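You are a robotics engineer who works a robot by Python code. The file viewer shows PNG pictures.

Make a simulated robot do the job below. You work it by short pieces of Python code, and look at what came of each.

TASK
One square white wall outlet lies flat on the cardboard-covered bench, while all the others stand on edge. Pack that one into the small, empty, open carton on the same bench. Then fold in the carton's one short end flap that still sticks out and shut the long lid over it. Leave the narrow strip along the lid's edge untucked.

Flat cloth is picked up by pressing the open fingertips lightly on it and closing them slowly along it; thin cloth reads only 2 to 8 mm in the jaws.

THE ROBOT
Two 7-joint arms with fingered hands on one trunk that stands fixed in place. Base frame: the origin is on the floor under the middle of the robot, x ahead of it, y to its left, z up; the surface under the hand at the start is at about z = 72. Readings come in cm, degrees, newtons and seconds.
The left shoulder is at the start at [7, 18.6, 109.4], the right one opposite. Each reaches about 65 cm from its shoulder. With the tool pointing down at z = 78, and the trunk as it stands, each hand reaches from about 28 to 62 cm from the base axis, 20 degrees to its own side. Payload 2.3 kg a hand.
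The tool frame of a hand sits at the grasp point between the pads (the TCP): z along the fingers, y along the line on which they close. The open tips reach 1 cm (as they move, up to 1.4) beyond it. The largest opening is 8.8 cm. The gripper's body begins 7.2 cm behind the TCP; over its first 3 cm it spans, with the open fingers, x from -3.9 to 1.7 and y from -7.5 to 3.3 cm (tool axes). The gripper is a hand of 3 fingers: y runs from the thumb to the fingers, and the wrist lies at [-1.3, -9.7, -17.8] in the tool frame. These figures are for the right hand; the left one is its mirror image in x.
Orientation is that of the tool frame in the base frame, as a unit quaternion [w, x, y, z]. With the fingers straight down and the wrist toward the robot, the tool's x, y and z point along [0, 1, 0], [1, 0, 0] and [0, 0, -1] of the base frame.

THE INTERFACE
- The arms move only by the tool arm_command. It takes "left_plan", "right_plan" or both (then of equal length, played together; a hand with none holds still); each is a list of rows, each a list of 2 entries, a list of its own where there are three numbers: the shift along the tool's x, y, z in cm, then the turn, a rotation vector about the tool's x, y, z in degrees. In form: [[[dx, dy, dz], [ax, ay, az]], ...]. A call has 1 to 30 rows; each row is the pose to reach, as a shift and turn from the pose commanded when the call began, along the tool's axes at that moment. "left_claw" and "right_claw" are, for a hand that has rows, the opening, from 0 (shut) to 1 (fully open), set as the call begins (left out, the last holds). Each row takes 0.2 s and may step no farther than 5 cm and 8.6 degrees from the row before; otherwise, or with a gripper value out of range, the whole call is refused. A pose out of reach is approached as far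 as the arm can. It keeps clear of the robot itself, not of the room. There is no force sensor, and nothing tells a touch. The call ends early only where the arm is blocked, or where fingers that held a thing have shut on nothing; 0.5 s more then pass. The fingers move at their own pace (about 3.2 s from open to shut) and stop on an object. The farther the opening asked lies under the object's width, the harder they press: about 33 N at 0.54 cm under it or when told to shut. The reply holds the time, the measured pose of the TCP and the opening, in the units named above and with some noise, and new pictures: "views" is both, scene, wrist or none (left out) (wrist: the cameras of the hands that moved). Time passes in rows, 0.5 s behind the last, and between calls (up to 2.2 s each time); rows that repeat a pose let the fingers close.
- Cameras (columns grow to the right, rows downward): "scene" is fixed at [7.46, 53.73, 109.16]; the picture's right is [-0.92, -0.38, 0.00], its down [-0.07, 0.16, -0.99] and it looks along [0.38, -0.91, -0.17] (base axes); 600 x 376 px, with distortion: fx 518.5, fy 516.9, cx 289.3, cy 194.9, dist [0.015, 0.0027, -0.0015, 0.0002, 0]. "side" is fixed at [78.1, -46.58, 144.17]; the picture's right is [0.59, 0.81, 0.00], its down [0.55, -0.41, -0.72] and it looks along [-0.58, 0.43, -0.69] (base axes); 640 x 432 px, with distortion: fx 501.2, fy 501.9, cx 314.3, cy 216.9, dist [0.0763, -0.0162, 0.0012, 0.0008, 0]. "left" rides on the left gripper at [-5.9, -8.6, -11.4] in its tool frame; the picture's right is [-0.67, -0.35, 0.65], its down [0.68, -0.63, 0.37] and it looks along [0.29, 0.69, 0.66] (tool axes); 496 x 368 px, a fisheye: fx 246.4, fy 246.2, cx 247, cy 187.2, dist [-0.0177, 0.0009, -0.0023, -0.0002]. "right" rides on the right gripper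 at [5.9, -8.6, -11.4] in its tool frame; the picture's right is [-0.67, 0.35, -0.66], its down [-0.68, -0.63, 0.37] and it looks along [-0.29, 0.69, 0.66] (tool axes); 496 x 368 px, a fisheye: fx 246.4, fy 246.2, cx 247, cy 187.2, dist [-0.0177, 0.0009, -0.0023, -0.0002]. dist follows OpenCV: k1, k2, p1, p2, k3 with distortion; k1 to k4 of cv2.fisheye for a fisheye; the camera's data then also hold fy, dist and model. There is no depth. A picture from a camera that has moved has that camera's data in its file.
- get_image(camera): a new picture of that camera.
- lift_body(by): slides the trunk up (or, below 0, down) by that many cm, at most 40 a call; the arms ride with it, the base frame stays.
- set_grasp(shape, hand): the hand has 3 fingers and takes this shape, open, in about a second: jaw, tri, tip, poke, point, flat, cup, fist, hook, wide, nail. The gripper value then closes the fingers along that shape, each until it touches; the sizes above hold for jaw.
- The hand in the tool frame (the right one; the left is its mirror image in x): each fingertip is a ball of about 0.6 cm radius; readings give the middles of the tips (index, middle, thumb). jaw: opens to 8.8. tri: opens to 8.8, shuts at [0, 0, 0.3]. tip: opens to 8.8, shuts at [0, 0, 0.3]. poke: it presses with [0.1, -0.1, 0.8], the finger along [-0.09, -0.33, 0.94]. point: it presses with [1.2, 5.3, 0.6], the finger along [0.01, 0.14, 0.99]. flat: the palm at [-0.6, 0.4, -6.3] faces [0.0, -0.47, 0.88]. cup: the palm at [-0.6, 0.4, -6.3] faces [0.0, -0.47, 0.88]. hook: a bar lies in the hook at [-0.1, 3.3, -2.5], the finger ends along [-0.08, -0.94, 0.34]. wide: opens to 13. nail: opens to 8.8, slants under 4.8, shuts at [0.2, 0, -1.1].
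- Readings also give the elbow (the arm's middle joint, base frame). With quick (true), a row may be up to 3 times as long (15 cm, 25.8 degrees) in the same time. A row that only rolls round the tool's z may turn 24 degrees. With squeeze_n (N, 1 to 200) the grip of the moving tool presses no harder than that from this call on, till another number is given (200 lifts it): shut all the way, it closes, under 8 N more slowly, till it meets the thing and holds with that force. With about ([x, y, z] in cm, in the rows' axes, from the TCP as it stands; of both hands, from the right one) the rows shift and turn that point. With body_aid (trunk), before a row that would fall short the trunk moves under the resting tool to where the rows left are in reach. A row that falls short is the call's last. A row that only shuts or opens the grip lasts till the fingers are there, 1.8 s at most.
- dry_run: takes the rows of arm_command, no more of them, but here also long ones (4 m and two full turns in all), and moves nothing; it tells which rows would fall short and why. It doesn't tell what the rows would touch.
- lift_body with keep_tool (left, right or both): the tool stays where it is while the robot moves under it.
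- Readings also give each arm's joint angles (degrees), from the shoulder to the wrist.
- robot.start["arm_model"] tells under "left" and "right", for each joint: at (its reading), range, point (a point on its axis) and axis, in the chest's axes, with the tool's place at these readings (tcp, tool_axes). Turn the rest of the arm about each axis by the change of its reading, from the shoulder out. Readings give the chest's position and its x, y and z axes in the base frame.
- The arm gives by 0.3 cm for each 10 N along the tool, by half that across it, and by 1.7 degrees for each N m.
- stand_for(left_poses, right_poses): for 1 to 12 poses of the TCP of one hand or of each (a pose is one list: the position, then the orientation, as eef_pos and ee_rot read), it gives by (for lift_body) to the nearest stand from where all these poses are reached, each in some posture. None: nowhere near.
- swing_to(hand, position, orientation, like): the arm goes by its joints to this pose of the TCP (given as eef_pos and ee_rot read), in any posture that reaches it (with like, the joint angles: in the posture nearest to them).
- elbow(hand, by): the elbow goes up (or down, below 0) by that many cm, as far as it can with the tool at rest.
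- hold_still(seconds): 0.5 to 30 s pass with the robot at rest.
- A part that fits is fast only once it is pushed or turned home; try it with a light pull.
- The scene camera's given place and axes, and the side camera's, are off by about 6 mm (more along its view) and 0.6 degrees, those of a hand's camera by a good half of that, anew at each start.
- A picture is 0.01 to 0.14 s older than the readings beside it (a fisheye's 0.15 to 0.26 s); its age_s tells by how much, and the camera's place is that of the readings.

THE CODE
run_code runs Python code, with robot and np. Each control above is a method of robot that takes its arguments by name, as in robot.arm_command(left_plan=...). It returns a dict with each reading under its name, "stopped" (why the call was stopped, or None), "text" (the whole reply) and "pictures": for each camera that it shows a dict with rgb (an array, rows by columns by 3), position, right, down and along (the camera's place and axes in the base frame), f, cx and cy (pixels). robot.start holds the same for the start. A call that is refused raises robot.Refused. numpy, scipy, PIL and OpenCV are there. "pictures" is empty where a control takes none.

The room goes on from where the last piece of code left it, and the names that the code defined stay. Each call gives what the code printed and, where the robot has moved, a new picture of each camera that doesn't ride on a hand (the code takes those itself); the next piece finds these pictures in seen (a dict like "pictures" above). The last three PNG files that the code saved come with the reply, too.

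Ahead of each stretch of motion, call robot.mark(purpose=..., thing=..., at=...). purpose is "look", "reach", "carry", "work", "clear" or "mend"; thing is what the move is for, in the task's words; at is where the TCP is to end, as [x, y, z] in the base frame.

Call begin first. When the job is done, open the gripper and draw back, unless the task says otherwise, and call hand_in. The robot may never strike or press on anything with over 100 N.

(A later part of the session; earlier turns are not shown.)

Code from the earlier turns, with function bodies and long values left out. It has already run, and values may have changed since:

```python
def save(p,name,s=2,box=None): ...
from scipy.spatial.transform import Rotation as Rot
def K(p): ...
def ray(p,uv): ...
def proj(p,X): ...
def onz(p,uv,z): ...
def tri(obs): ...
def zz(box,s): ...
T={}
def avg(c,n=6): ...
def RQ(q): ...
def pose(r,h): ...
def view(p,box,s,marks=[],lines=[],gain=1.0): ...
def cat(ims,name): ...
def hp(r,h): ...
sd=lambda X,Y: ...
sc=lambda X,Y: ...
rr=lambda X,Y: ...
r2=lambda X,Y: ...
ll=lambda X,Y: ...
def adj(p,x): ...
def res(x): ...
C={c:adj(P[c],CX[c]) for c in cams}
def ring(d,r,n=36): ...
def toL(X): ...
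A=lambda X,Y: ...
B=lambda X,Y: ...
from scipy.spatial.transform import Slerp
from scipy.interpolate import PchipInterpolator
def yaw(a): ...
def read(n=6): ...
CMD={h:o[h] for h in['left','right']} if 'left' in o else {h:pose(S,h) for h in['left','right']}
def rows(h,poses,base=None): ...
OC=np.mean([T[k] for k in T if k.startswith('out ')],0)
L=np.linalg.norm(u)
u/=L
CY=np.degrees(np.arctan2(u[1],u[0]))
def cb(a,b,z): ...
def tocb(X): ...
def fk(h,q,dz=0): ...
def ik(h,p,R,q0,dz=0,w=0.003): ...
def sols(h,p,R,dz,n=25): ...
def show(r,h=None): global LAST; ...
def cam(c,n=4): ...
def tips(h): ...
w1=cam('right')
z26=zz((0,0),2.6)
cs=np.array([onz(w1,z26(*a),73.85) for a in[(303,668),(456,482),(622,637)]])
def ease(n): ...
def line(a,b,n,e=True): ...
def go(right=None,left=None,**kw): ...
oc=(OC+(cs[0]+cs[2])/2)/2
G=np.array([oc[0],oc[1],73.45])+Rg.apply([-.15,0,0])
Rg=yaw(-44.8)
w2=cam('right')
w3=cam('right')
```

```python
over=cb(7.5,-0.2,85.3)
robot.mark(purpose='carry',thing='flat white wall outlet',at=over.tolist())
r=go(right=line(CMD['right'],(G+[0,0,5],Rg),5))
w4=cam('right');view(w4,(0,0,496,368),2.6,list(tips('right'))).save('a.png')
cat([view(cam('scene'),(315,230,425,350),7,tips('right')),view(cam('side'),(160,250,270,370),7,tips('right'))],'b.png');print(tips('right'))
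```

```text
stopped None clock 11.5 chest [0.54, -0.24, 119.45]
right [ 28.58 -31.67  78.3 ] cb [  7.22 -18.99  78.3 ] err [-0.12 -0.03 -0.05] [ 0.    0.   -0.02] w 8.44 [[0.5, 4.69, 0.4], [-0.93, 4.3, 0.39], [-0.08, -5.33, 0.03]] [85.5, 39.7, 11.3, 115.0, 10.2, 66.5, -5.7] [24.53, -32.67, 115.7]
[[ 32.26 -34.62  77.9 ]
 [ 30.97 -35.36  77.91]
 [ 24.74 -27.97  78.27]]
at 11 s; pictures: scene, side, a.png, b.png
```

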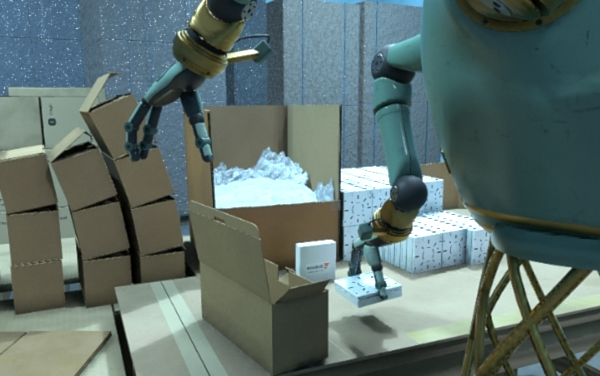

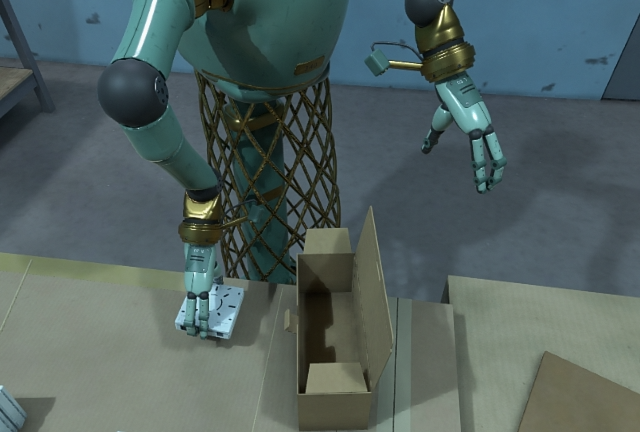

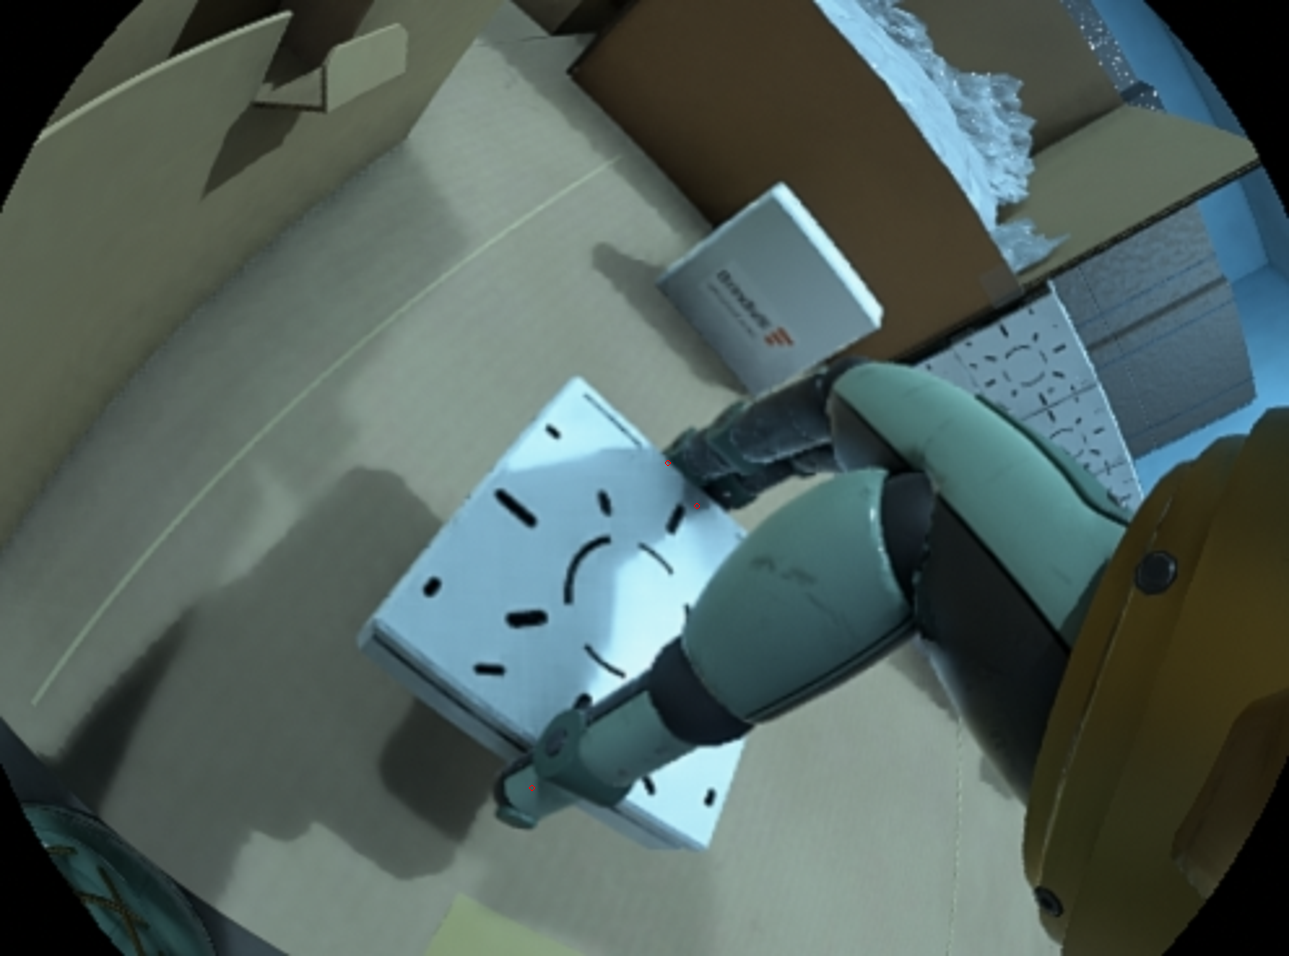

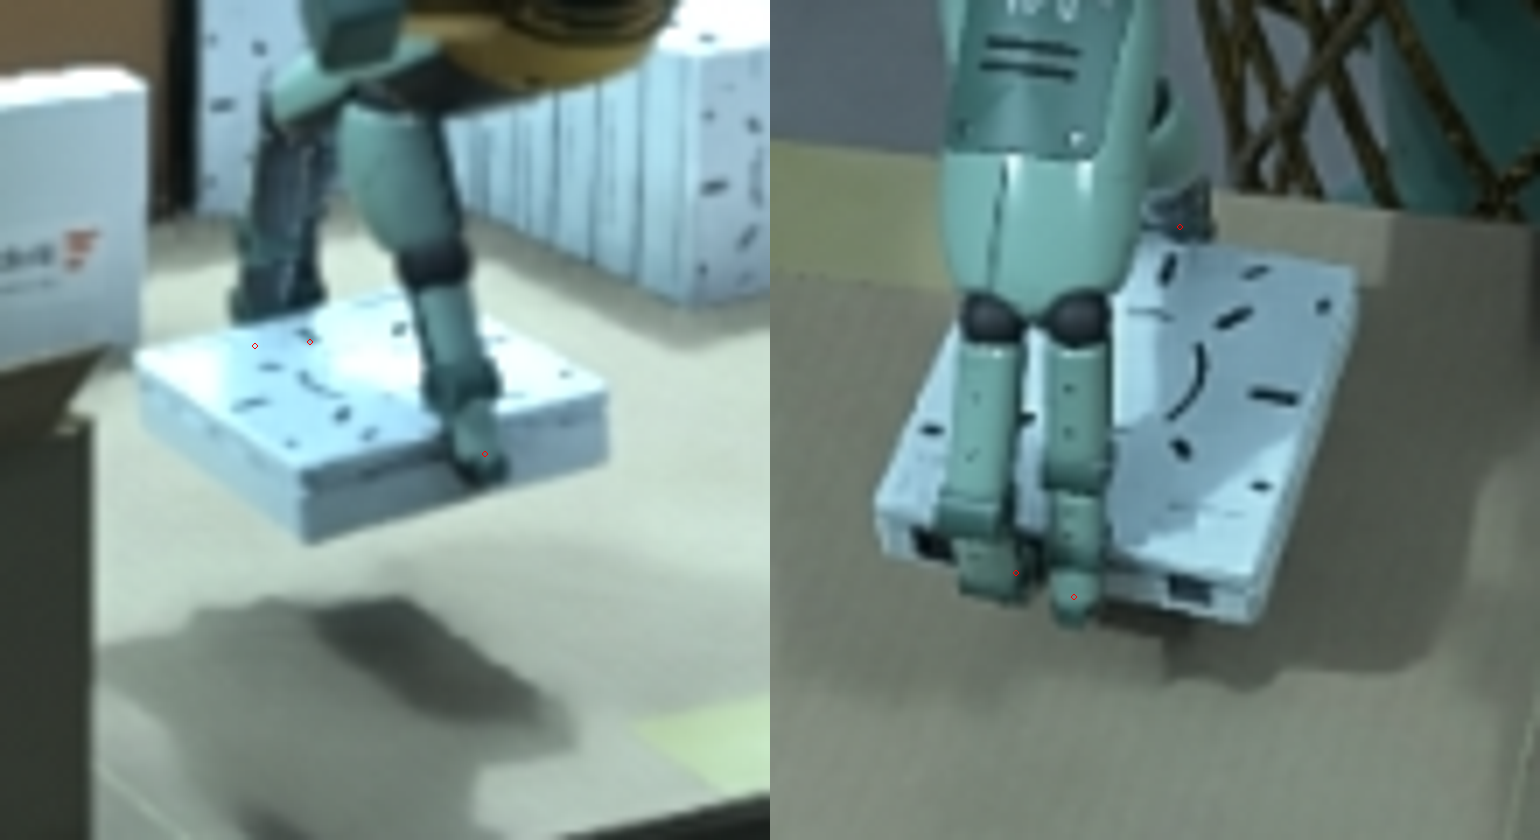

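```python
def blob(p,uv,r=5):
    g=p['rgb'].astype(float).mean(2);u_,v_=uv
    for it in range(3):
        x0,y0=int(round(u_)),int(round(v_));a=g[y0-r:y0+r+1,x0-r:x0+r+1]
        w=np.clip((np.percentile(a,75)+a.min())/2-a,0,None);yy,xx=np.mgrid[y0-r:y0+r+1,x0-r:x0+r+1]
        u_,v_=(w*xx).sum()/w.sum(),(w*yy).sum()/w.sum()
    return np.array([u_,v_])
# marks: far-left dot, left bar, near-left dot, near-left dash, nl bar, fl dot, far bar, near-right dot
f1=[(434,532),(403,591),(343,648),(378,702),(405,668),(468,584),(524,594),(529,797)]
f2=[(573,412),(539,489),(458,567),(513,652),(549,601),(622,487),(687,506),(715,781)]
f4=[(553,431),(516,508),(432,587),(489,669),(527,618),(604,503),(676,519),(710,797)]
b1=[blob(w1,z26(*a),r) for a,r in zip(f1,[4,7,4,5,6,5,6,3])];rr_=[4,10,6,7,9,6,6,4]
b2=[blob(w2,z26(*a),r) for a,r in zip(f2,rr_)]
for a,b in zip(b1,b2): print(tri([(w1,a),(w2,b)]),onz(w1,a,73.95),onz(w2,b,73.95))
w5=cam('right');b4=[blob(w4,z26(*a),r) for a,r in zip(f4,rr_)];b5=[blob(w5,z26(*a),r) for a,r in zip(f4,rr_)]
print('creep',(np.array(b5)-b4).T)
s5=cam('side');c5=cam('scene')
# top corners: near left, near right, far left, far right
ob=[(s5,0,zz((160,250),7)(1357-770,267)),(s5,2,zz((160,250),7)(1258-770,585)),(s5,3,zz((160,250),7)(874-770,505)),
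    (c5,0,zz((315,230),7)(303,472)),(c5,1,zz((315,230),7)(608,382)),(c5,2,zz((315,230),7)(136,357))]
for i in (0,2): print(tri([(p,uv) for p,j,uv in ob if j==i]+[(w5,z26(*{0:(368,618),2:(578,376)}[i]))]))
print(tri([(ob[4][0],ob[4][2]),(w5,z26(708,850))]))
```

```text
(array([ 32.63, -30.03,  74.82]), array([0.03, 0.03])) [ 32.9  -30.47  73.95] [ 33.19 -30.77  73.95]
(array([ 30.71, -28.61,  74.98]), array([0.01, 0.01])) [ 30.94 -29.04  73.95] [ 31.15 -29.36  73.95]
(array([ 29.12, -26.44,  75.31]), array([0.04, 0.04])) [ 29.27 -26.85  73.95] [ 29.5  -27.13  73.95]
(array([ 27.6 , -27.32,  75.08]), array([0.06, 0.06])) [ 27.59 -27.71  73.95] [ 27.77 -27.99  73.95]
(array([ 28.5 , -28.49,  74.76]), array([0.07, 0.07])) [ 28.51 -28.83  73.95] [ 28.71 -29.04  73.95]
(array([ 30.91, -30.98,  74.8 ]), array([0.05, 0.05])) [ 31.06 -31.46  73.95] [ 31.32 -31.78  73.95]
(array([ 30.54, -33.05,  74.71]), array([0.06, 0.06])) [ 30.65 -33.57  73.95] [ 30.9  -33.92  73.95]
(array([ 23.84, -32.44,  74.02]), array([0.15, 0.15])) [ 23.68 -32.45  73.95] [ 23.96 -32.54  73.95]
creep [[-0.    0.    0.    0.   -0.    0.01 -0.    0.  ]
 [ 0.    0.    0.    0.    0.    0.    0.   -0.01]]
(array([ 28.42, -25.21,  78.35]), array([0.03, 0.04, 0.02]))
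(array([ 34.51, -31.44,  78.3 ]), array([0.18, 0.05, 0.16]))
(array([ 22.41, -31.15,  79.36]), array([0.07, 0.07]))
at 11 s; pictures: none, as the robot has not moved
```

```python
from scipy.interpolate import CubicSpline, RotationSpline
def spline(wps,n,e=True,rw=0.15):
    Ps=np.array([w[0] for w in wps]);Rs=Rot.concatenate([w[1] for w in wps])
    d=np.hypot(np.linalg.norm(np.diff(Ps,axis=0),axis=1),rw*np.degrees((Rs[:-1].inv()*Rs[1:]).magnitude()))
    s=np.r_[0,np.cumsum(d)];s/=s[-1];f=PchipInterpolator(s,Ps);sl=Slerp(s,Rs)
    ts=ease(n) if e else np.arange(1,n+1)/n
    return [(f(t),sl(min(t,1))) for t in ts]
def roll(a): return Rot.from_rotvec(u*np.radians(a))
Rp=roll(6.5)*yaw(CY+.6);print(Rp.apply([1,0,0]))
over=cb(7.8,-0.1,85.2)
path=spline([CMD['right'],(cb(7.4,-17.6,83.3),roll(2)*yaw(-42.5)),(cb(7.6,-11.5,86.6),roll(5)*yaw(-38)),(cb(7.8,-4,86.3),Rp),(over,Rp)],14)
print(robot.dry_run(right_plan=rows('right',path))['text'])
robot.mark(purpose='carry',thing='flat white wall outlet',at=over.tolist())
r=go(right=path)
w6=cam('right');s6=cam('side');c6=cam('scene')
view(w6,(0,0,496,368),2.6,list(T.values())).save('a.png')
cat([view(c6,(180,150,345,320),5),view(s6,(275,190,400,360),6)],'b.png')
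```

```text
Traceback (most recent call last):
  File "code16", line 2, in <module>
    from scipy.interpolate import CubicSpline, RotationSpline
at 11 s; pictures: none, as the robot has not moved
```

```python
def spline(wps,n,e=True,rw=0.15):
    Ps=np.array([w[0] for w in wps]);Rs=Rot.concatenate([w[1] for w in wps])
    d=np.hypot(np.linalg.norm(np.diff(Ps,axis=0),axis=1),rw*np.degrees((Rs[:-1].inv()*Rs[1:]).magnitude()))
    s=np.r_[0,np.cumsum(d)];s/=s[-1];f=PchipInterpolator(s,Ps);sl=Slerp(s,Rs)
    ts=ease(n) if e else np.arange(1,n+1)/n
    return [(f(t),sl(min(t,1))) for t in ts]
def roll(a): return Rot.from_rotvec(u*np.radians(a))
Rp=roll(6.5)*yaw(CY+.6);assert Rp.apply([1,0,0])[2]>0
over=cb(7.8,-0.1,85.2)
path=spline([CMD['right'],(cb(7.4,-17.6,83.3),roll(2)*yaw(-42.5)),(cb(7.6,-11.5,86.6),roll(5)*yaw(-38)),(cb(7.8,-4,86.3),Rp),(over,Rp)],14)
t=robot.dry_run(right_plan=rows('right',path))['text'];print(t);assert 'every row' in t
robot.mark(purpose='carry',thing='flat white wall outlet',at=over.tolist())
r=go(right=path)
w6=cam('right');s6=cam('side');c6=cam('scene')
view(w6,(0,0,496,368),2.6,list(T.values())).save('a.png')
cat([view(c6,(180,150,345,320),5),view(s6,(275,190,400,360),6)],'b.png')
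```

```text
every row is in reach
right fingertips at the last pose, as now bent (base frame): [[43.8, -18.5, 85.0], [42.7, -19.4, 84.7], [35.2, -13.4, 85.2]]
stopped None clock 14.7 chest [0.58, -0.15, 119.53]
right [ 39.78 -16.48  85.24] cb [ 7.9  -0.13 85.24] err [ 0.06 -0.08  0.04] [-0.04  0.27  0.08] w 8.49 [[0.5, 4.69, 0.4], [-0.85, 4.51, 0.42], [0.13, -5.17, 0.07]] [100.2, 16.9, 26.8, 113.0, 35.9, 61.0, -18.0] [28.76, -24.1, 121.19]
at 15 s; pictures: scene, side, a.png, b.png
```

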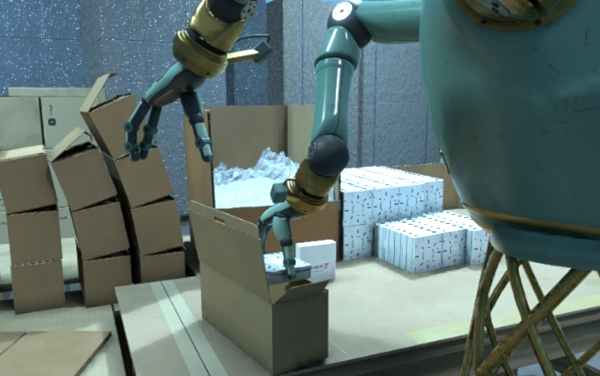

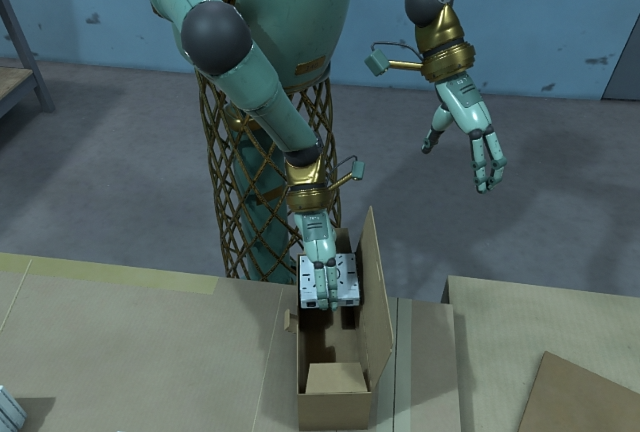

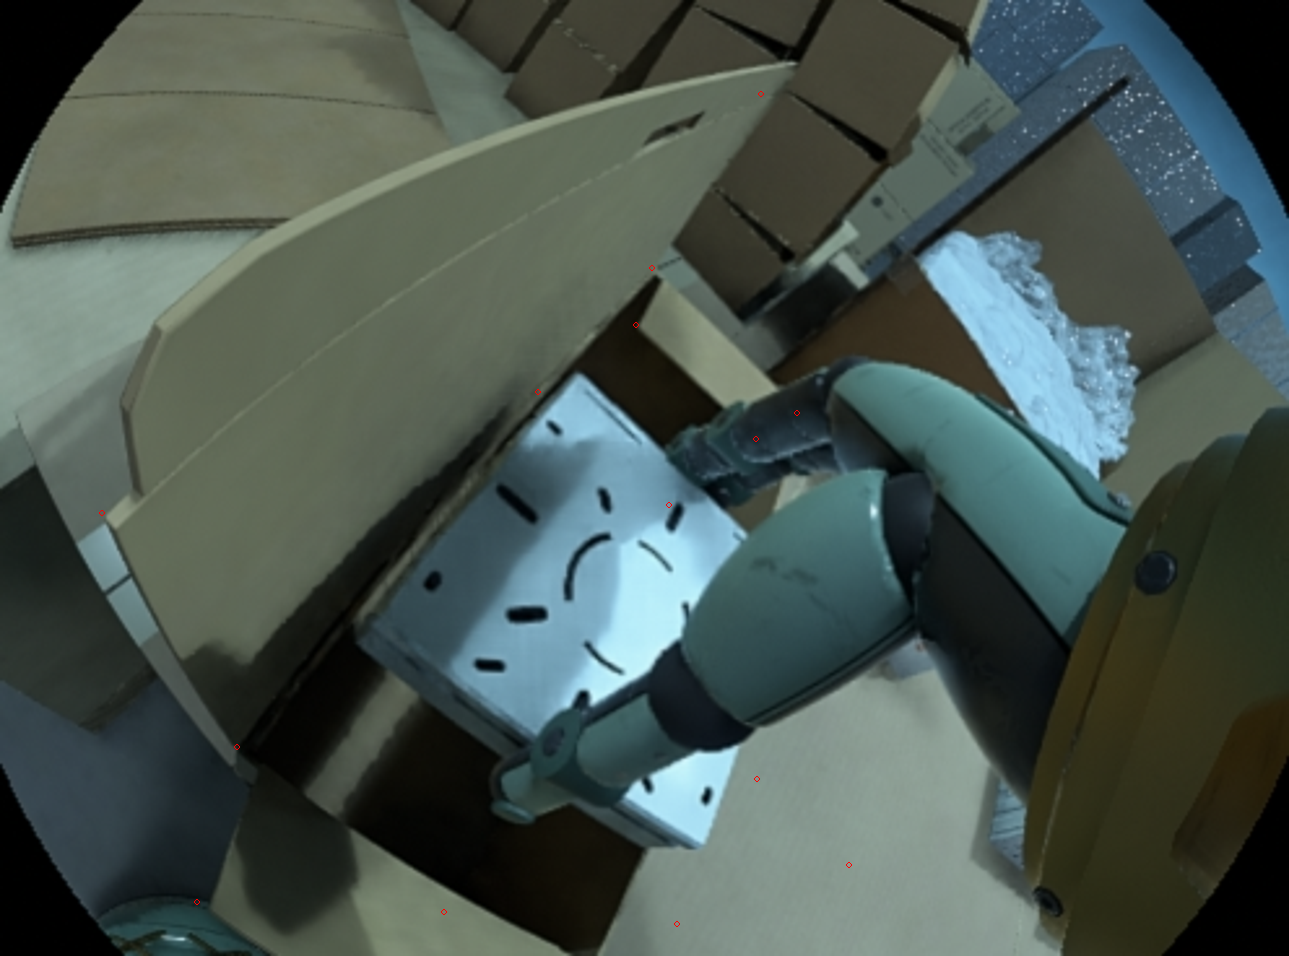

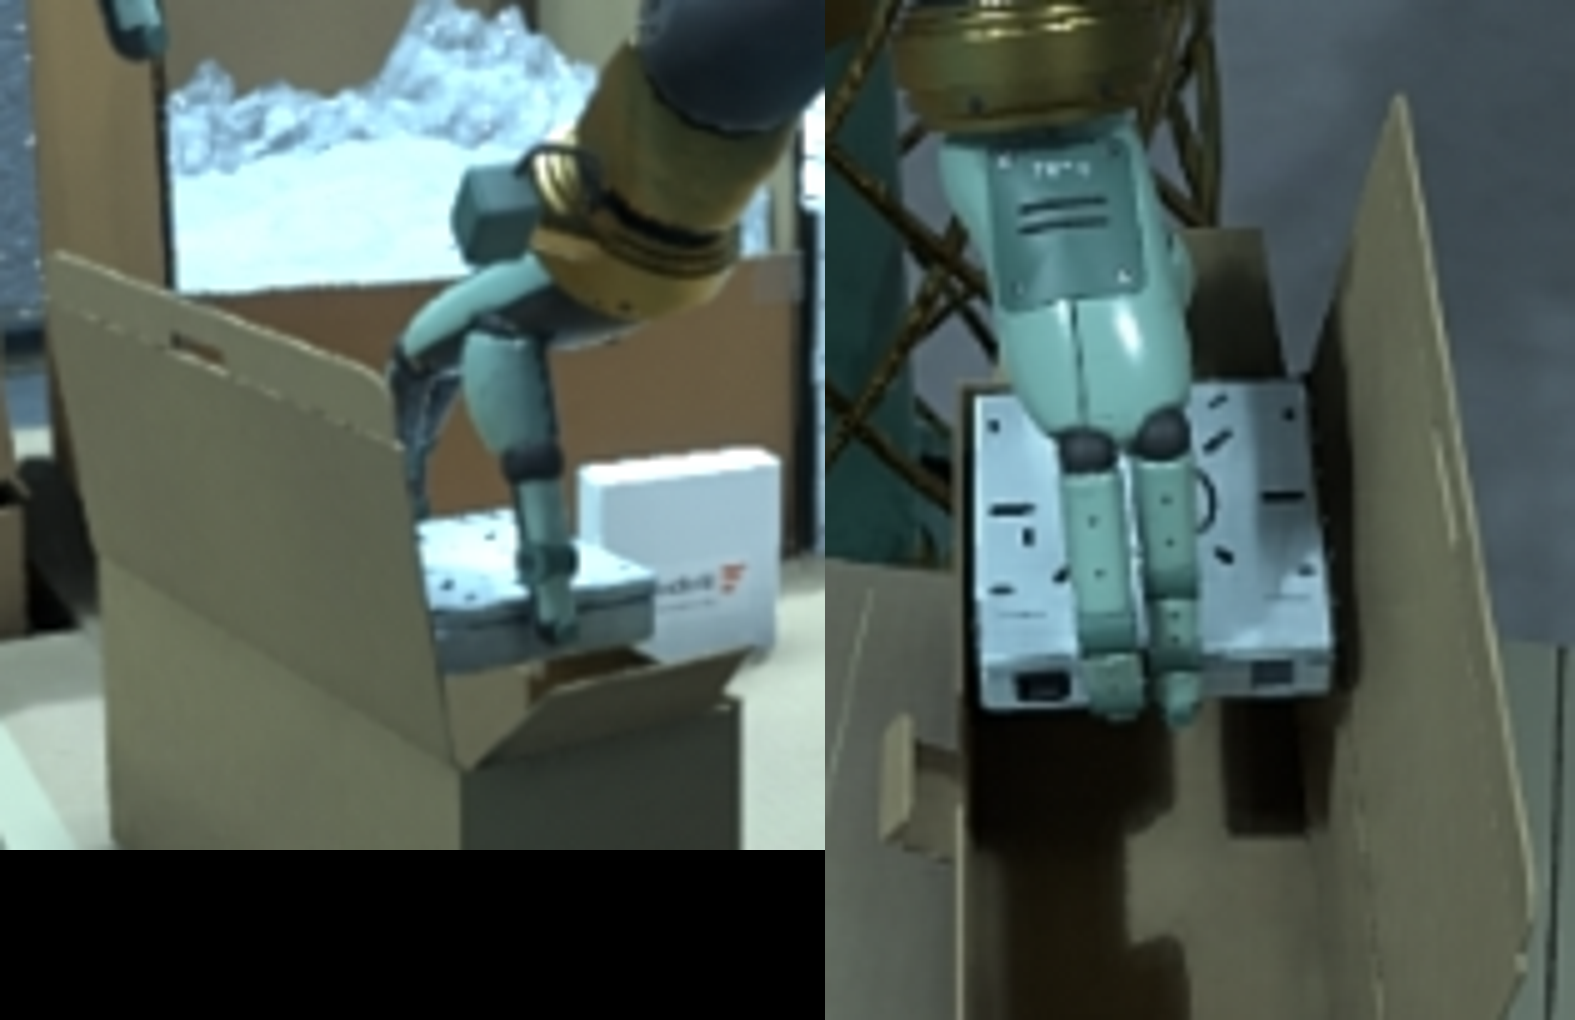

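```python
Z=zz((275,190),6)
for n,a,z in[('nr',(974,396),85.6),('nl',(1304,381),85.6),('fr',(978,660),85.6),('fl',(1336,646),85.6),('fr bot',(982,711),83.8),('fl bot',(1331,692),83.8),('wall in near',(963,400),82.5),('wall in',(966,700),82.5),('wall out',(953,700),82.5)]:
    print(n,tocb(onz(s6,Z(a[0]-825,a[1]),z)))
ln=[(cb(0,b,82.5),cb(L,b,82.5)) for b in(-4.55,4.55)]
cat([view(s6,(288,235,378,335),9,lines=ln,gain=1.4),view(C['side'],(288,235,378,335),9,gain=1.4)],'a.png')
```

```text
nr [ 3.16 -4.29 85.6 ]
nl [ 2.93  4.39 85.6 ]
fr [11.69 -4.28 85.6 ]
fl [11.56  4.38 85.6 ]
fr bot [11.86 -4.22 83.8 ]
fl bot [11.58  4.36 83.8 ]
wall in near [ 0.49 -4.64 82.5 ]
wall in [10.56 -4.64 82.5 ]
wall out [10.55 -4.96 82.5 ]
at 15 s; pictures: a.png
```

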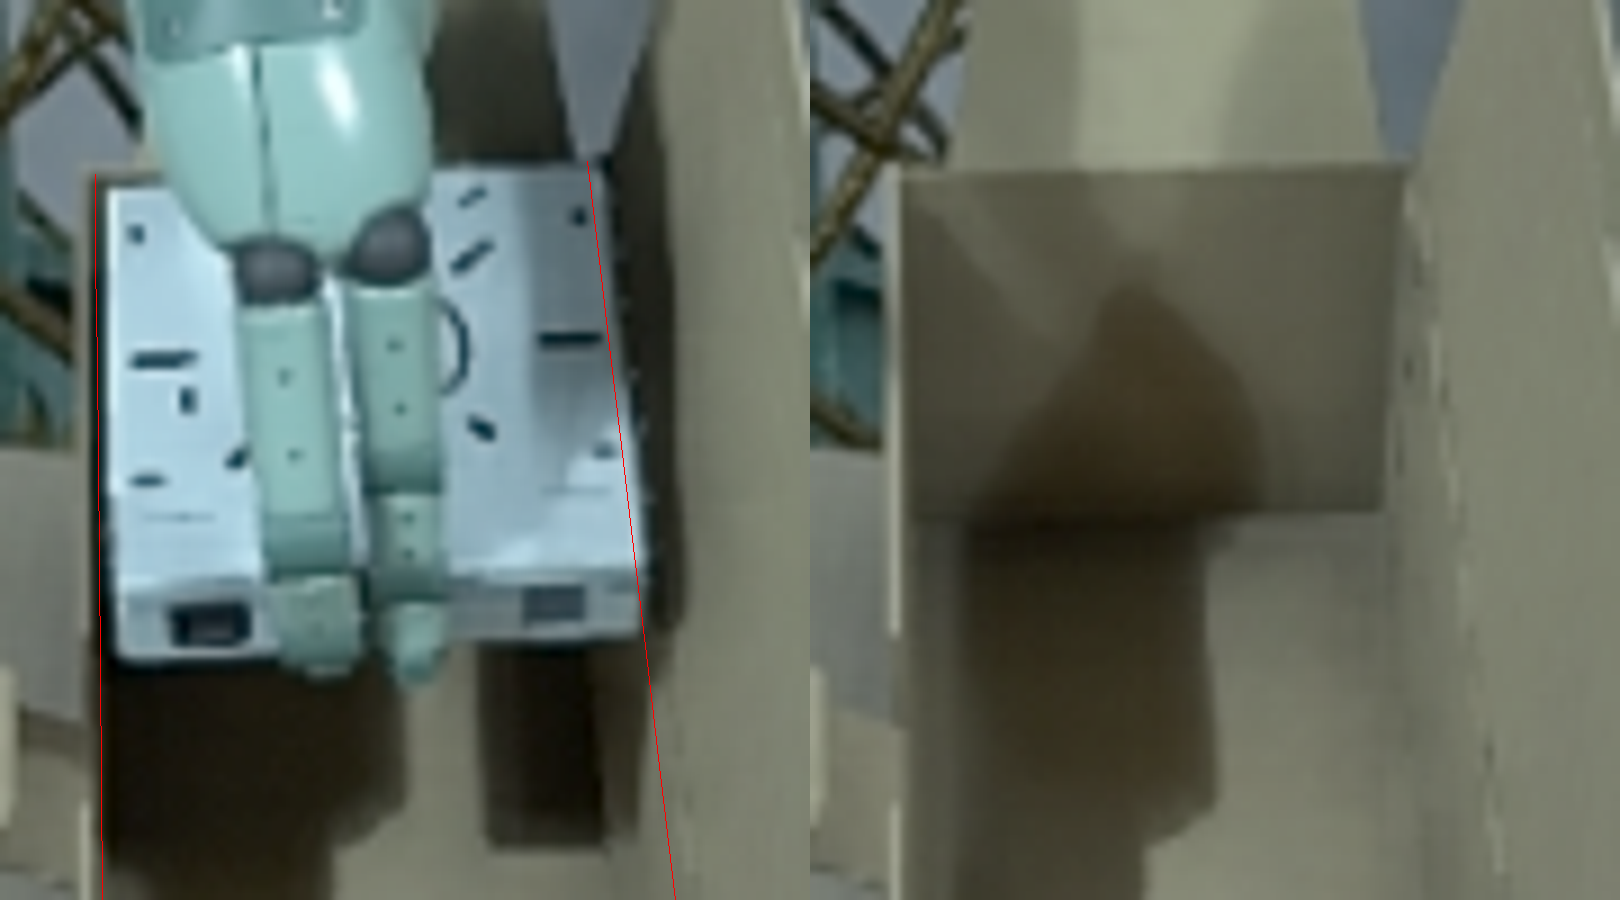

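```python
robot.mark(purpose='carry',thing='flat white wall outlet',at=cb(7.8,-0.13,73.7).tolist())
r=go(right=line(CMD['right'],(cb(7.8,-0.13,75.5),Rp),11))
w7=cam('right');s7=cam('side');c7=cam('scene')
view(w7,(0,0,496,368),2.6,list(T.values()),gain=1.5).save('a.png')
cat([view(c7,(180,190,345,376),5,list(T.values())),view(s7,(275,190,400,376),5,list(T.values()),gain=1.3)],'b.png')
```

```text
stopped None clock 17.1 chest [0.57, -0.14, 119.53]
right [ 39.5  -16.41  75.44] cb [ 7.63 -0.23 75.44] err [-0.2   0.01 -0.06] [-0.14  0.21  0.07] w 8.47 [[0.5, 4.69, 0.4], [-1.0, 4.44, 0.35], [-0.1, -5.28, -0.06]] [78.1, 11.0, 25.5, 88.7, 28.4, 55.9, -13.9] [28.33, -22.01, 112.54]
at 17 s; pictures: scene, side, a.png, b.png
```

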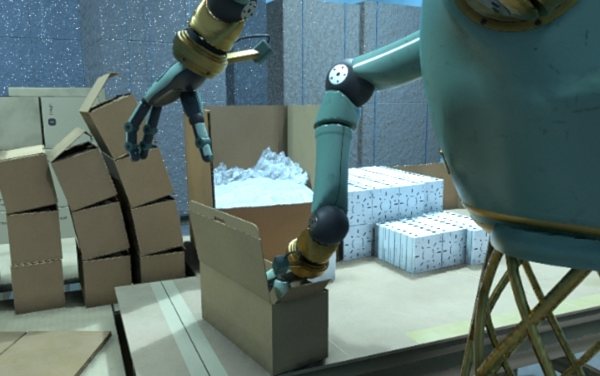

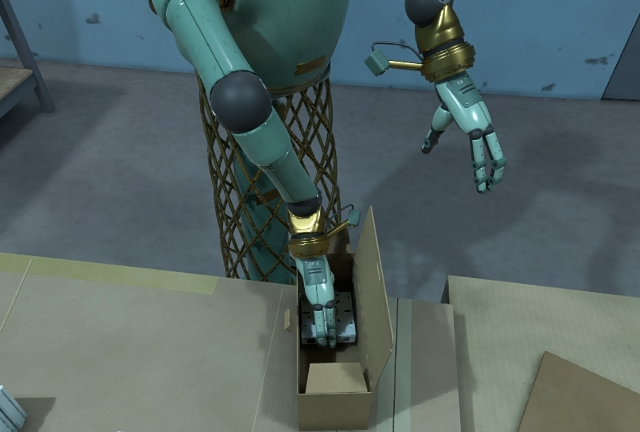

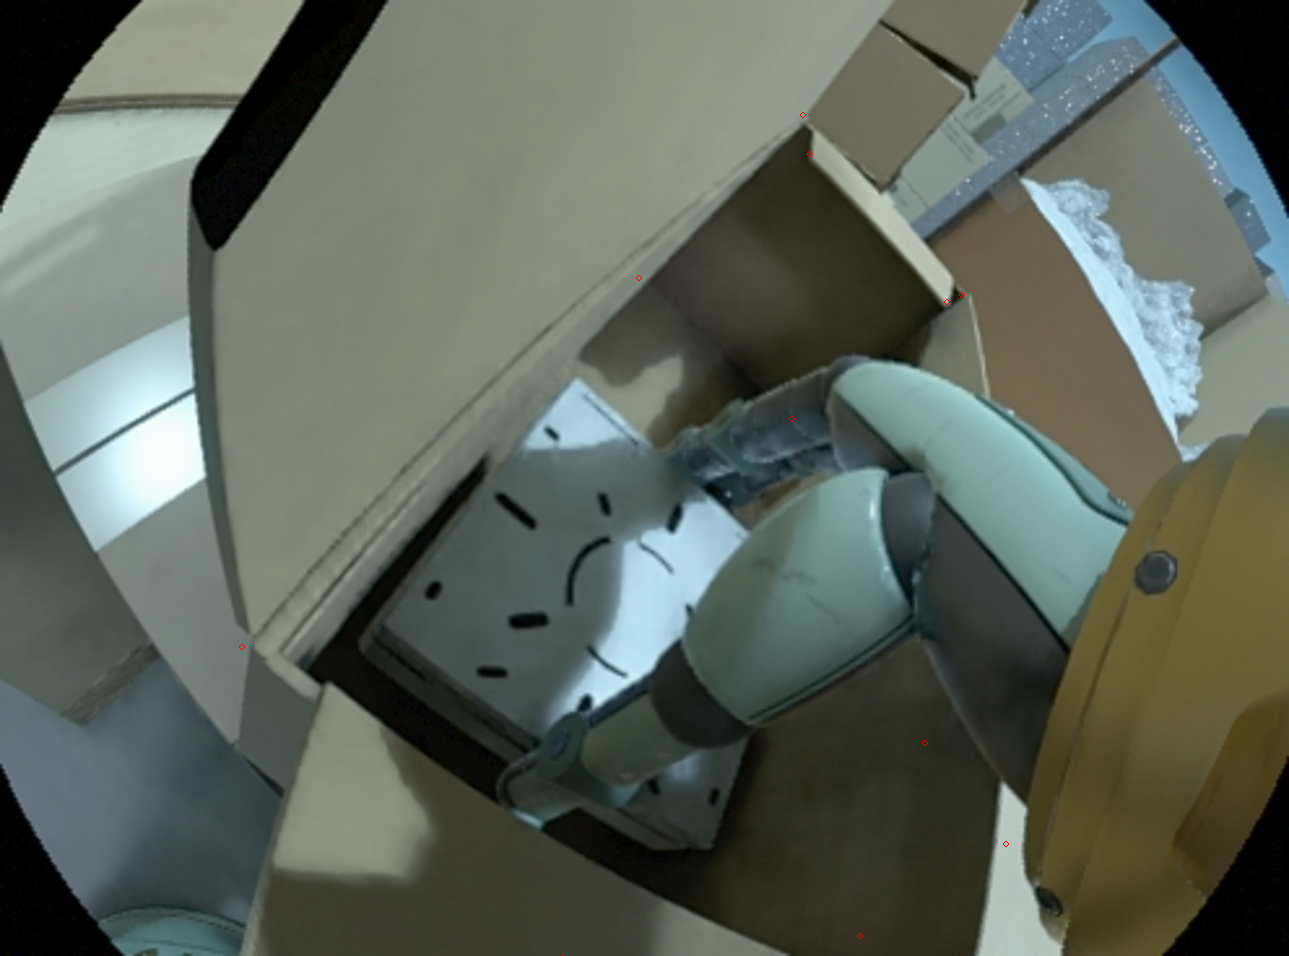

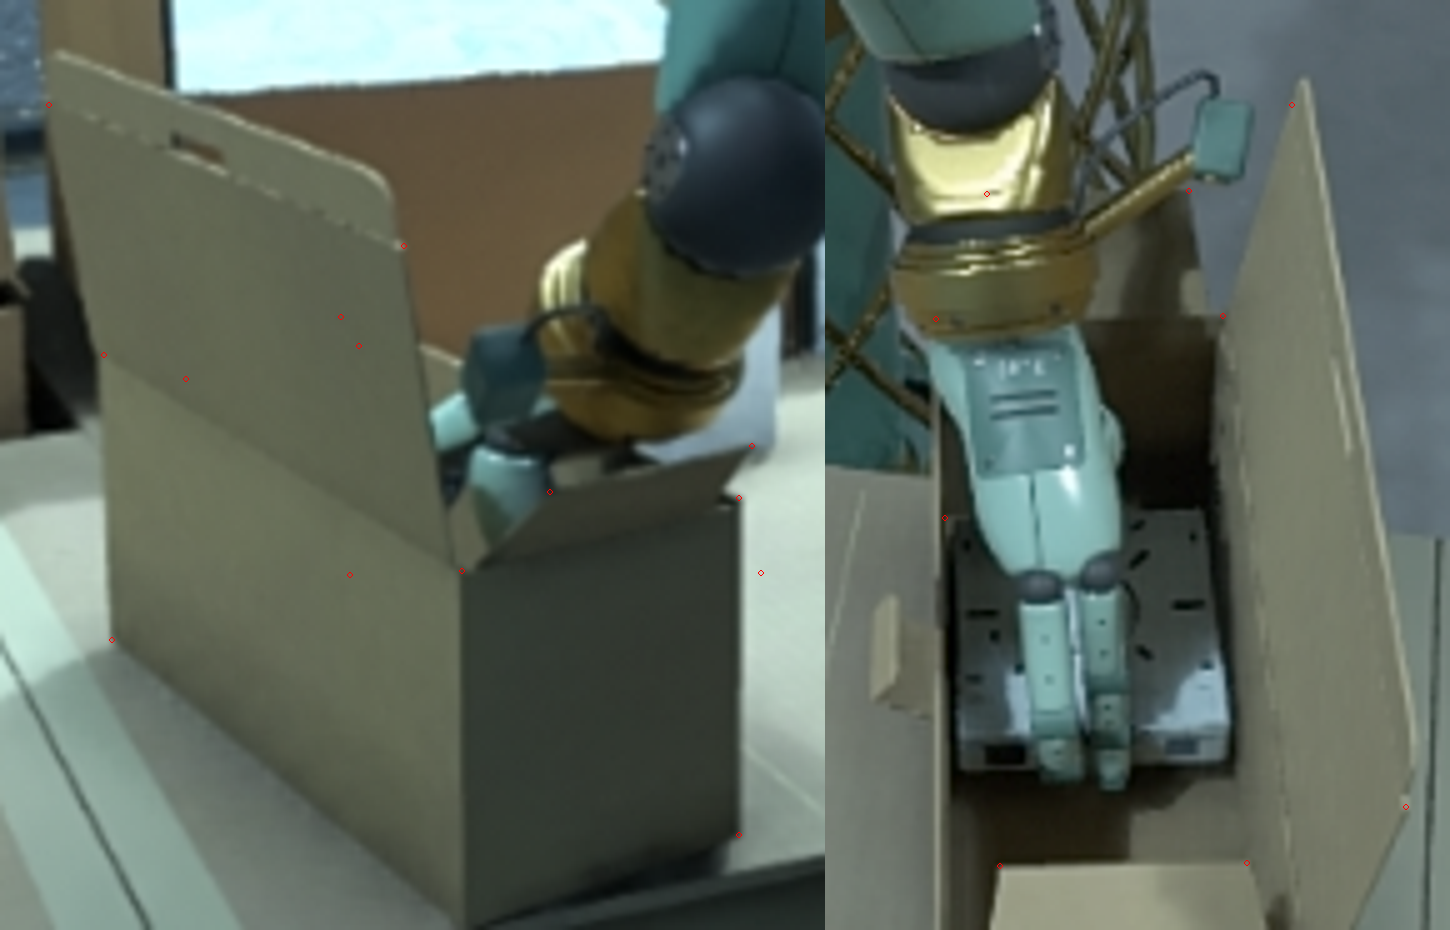

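```python
r=go(right=line(CMD['right'],(cb(7.85,-0.13,73.65),Rp),4))
w8=cam('right')
robot.mark(purpose='clear',thing='flat white wall outlet',at=CMD['right'][0].tolist())
r=go(right=[CMD['right']],right_claw=0.76)
TB=[T[k] for k in T if not k.startswith('out')]
w9=cam('right');s7=cam('side');c7=cam('scene')
cat([view(w8,(60,60,360,368),2.6,gain=1.5),view(w9,(60,60,360,368),2.6,gain=1.5)],'a.png')
cat([view(c7,(180,190,345,376),5,TB),view(s7,(275,190,400,376),5,TB,gain=1.3)],'b.png')
```

```text
stopped None clock 18.3 chest [0.56, -0.03, 119.36]
right [ 39.58 -16.26  73.75] cb [ 7.61 -0.06 73.75] err [-0.16  0.19  0.1 ] [-0.2   0.06  0.16] w 8.47 [[0.5, 4.69, 0.4], [-0.92, 4.43, 0.41], [-0.1, -5.22, 0.11]] [73.7, 9.4, 25.5, 82.0, 28.2, 53.7, -14.2] [28.22, -21.37, 111.01]
stopped None clock 20.0 chest [0.63, 0.01, 119.45]
right [ 39.65 -16.24  73.6 ] cb [ 7.65 -0.01 73.6 ] err [-0.09  0.21 -0.05] [-0.15  0.21  0.17] w 9.48 [[0.5, 5.07, 0.13], [-0.92, 5.5, 0.11], [-0.03, -5.61, -0.14]] [73.6, 9.3, 25.5, 81.9, 28.3, 53.7, -14.3] [28.22, -21.37, 111.01]
at 20 s; pictures: scene, side, a.png, b.png
```

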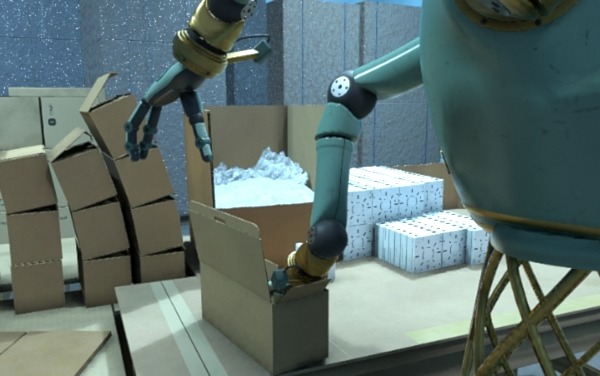

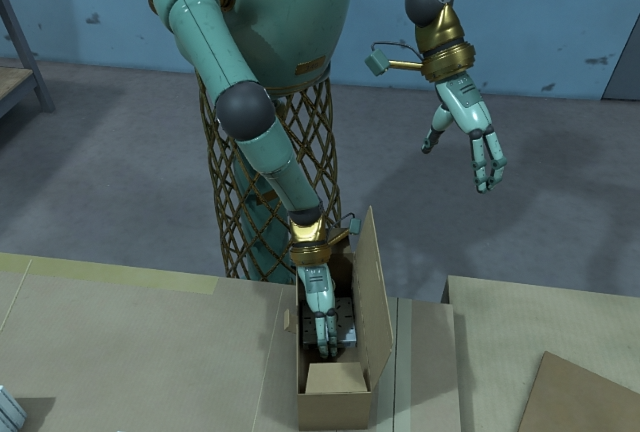

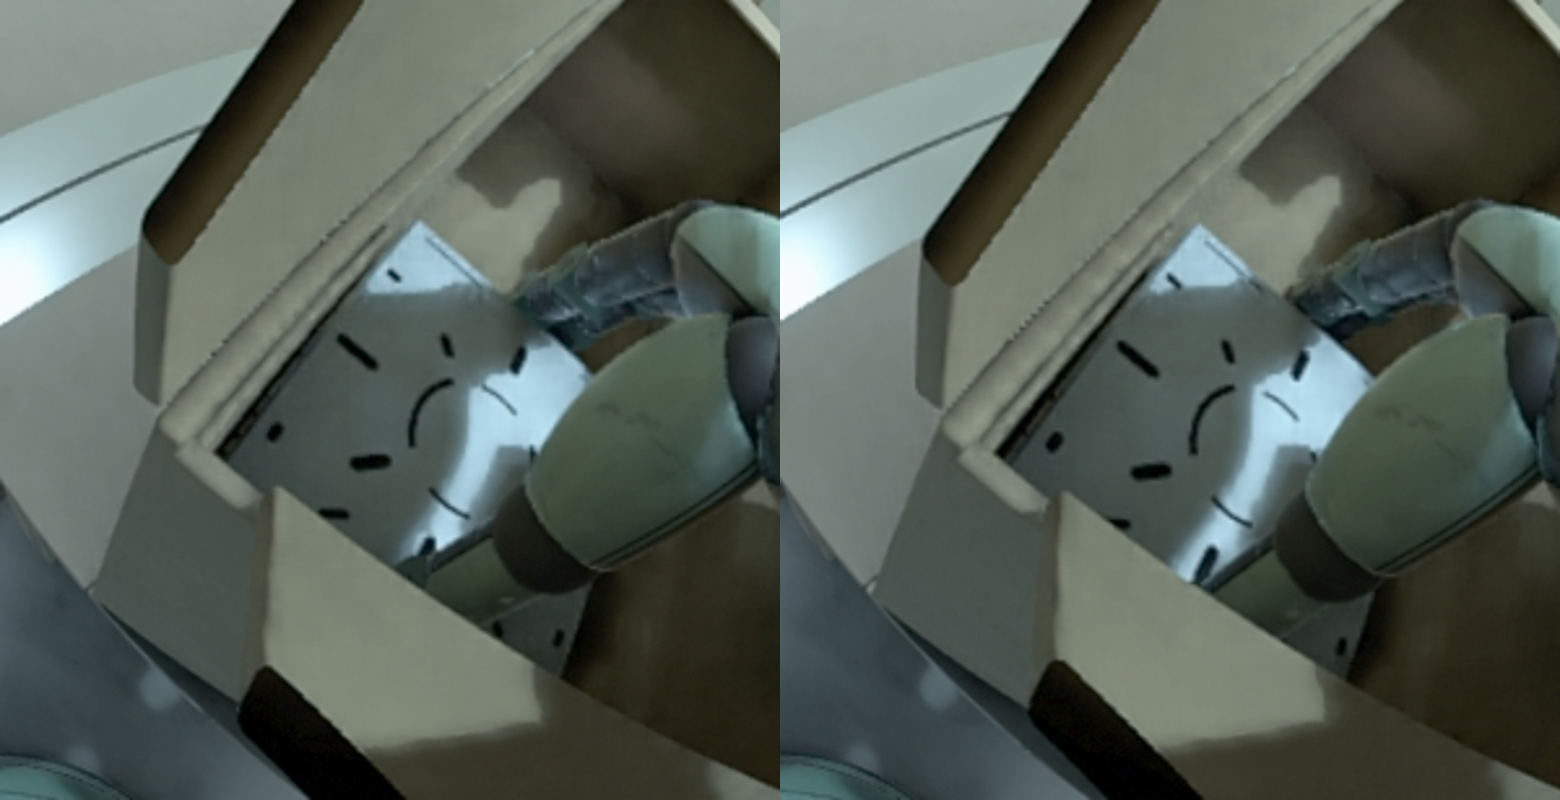

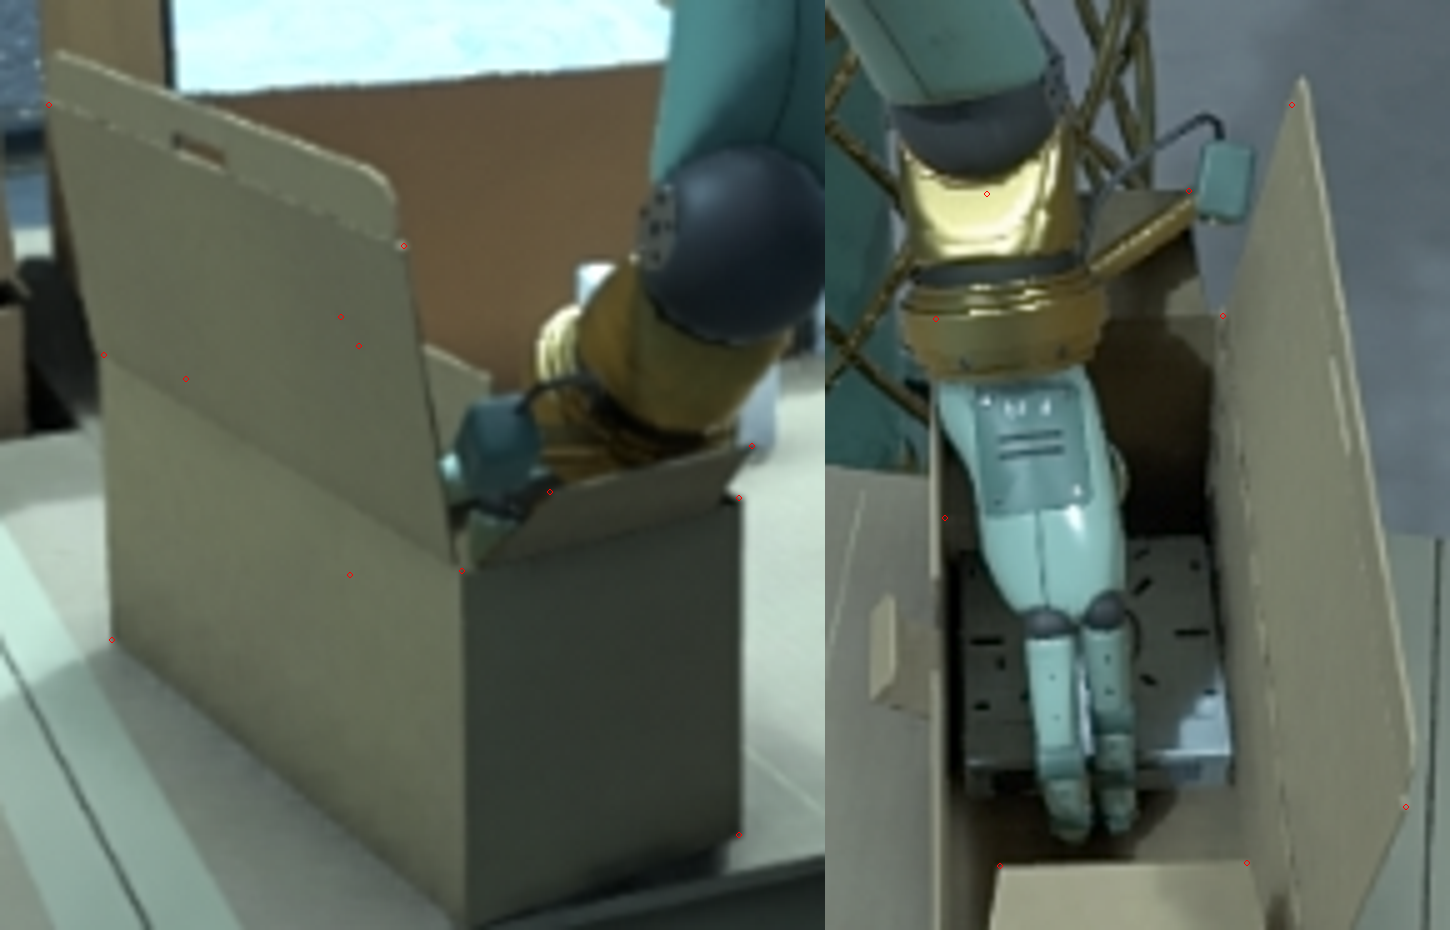

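```python
Rf=roll(5)*yaw(CY)
up=line(CMD['right'],(cb(7.85,-0.3,85.5),Rp),8)
back=spline([up[-1],(cb(5.5,-.3,87.6),Rp),(cb(-1.3,-.2,87.6),Rf),(cb(-1.8,-.2,85.2),Rf)],10)
t=robot.dry_run(right_plan=rows('right',up+back))['text'];print(t);assert 'every row' in t
robot.mark(purpose='clear',thing='flat white wall outlet',at=up[-1][0].tolist())
r=go(right=up)
assert r['stopped'] is None
robot.mark(purpose='reach',thing='short end flap of the carton',at=back[-1][0].tolist())
r=go(right=back,right_claw=0.34)
def look(extra=[],hand='right'):
    global s7,c7,w9
    s7=cam('side');c7=cam('scene');w9=cam(hand)
    view(w9,(0,0,496,368),2.4,TB+list(extra),gain=1.3).save('a.png')
    cat([view(c7,(170,170,365,376),4.5,TB+list(extra),gain=1.2),view(s7,(255,170,425,432),3.6,TB+list(extra),gain=1.3)],'b.png')
look(tips('right'));print(tocb(tips('right')))
```

```text
every row is in reach
right fingertips at the last pose, as now bent (base frame): [[36.1, -13.4, 85.1], [35.6, -14.8, 85.0], [27.0, -7.8, 85.3]]
stopped None clock 22.0 chest [0.58, -0.14, 119.36]
right [ 39.74 -16.35  85.54] cb [ 7.79 -0.05 85.54] err [0.09 0.24 0.04] [-0.1   0.11  0.17] w 9.48 [[0.47, 5.25, 0.1], [-0.92, 5.5, 0.11], [-0.03, -5.61, -0.14]] [101.0, 17.3, 27.1, 113.8, 36.3, 61.3, -18.5] [28.75, -24.61, 121.71]
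stopped None clock 24.4 chest [0.68, -0.07, 119.43]
right [ 31.72 -10.95  85.3 ] cb [-1.88 -0.11 85.3 ] err [-0.02  0.11  0.1 ] [ 0.24 -0.07  0.26] w 4.37 [[0.47, 2.83, 0.28], [-0.87, 2.78, 0.32], [-0.05, -2.93, 0.36]] [93.0, 4.7, 34.6, 124.8, 41.7, 81.6, -4.6] [29.87, -19.28, 118.69]
[[ 0.95  0.39 85.06]
 [ 0.91 -0.94 84.9 ]
 [-4.81 -0.14 84.94]]
at 24 s; pictures: scene, side, a.png, b.png
```

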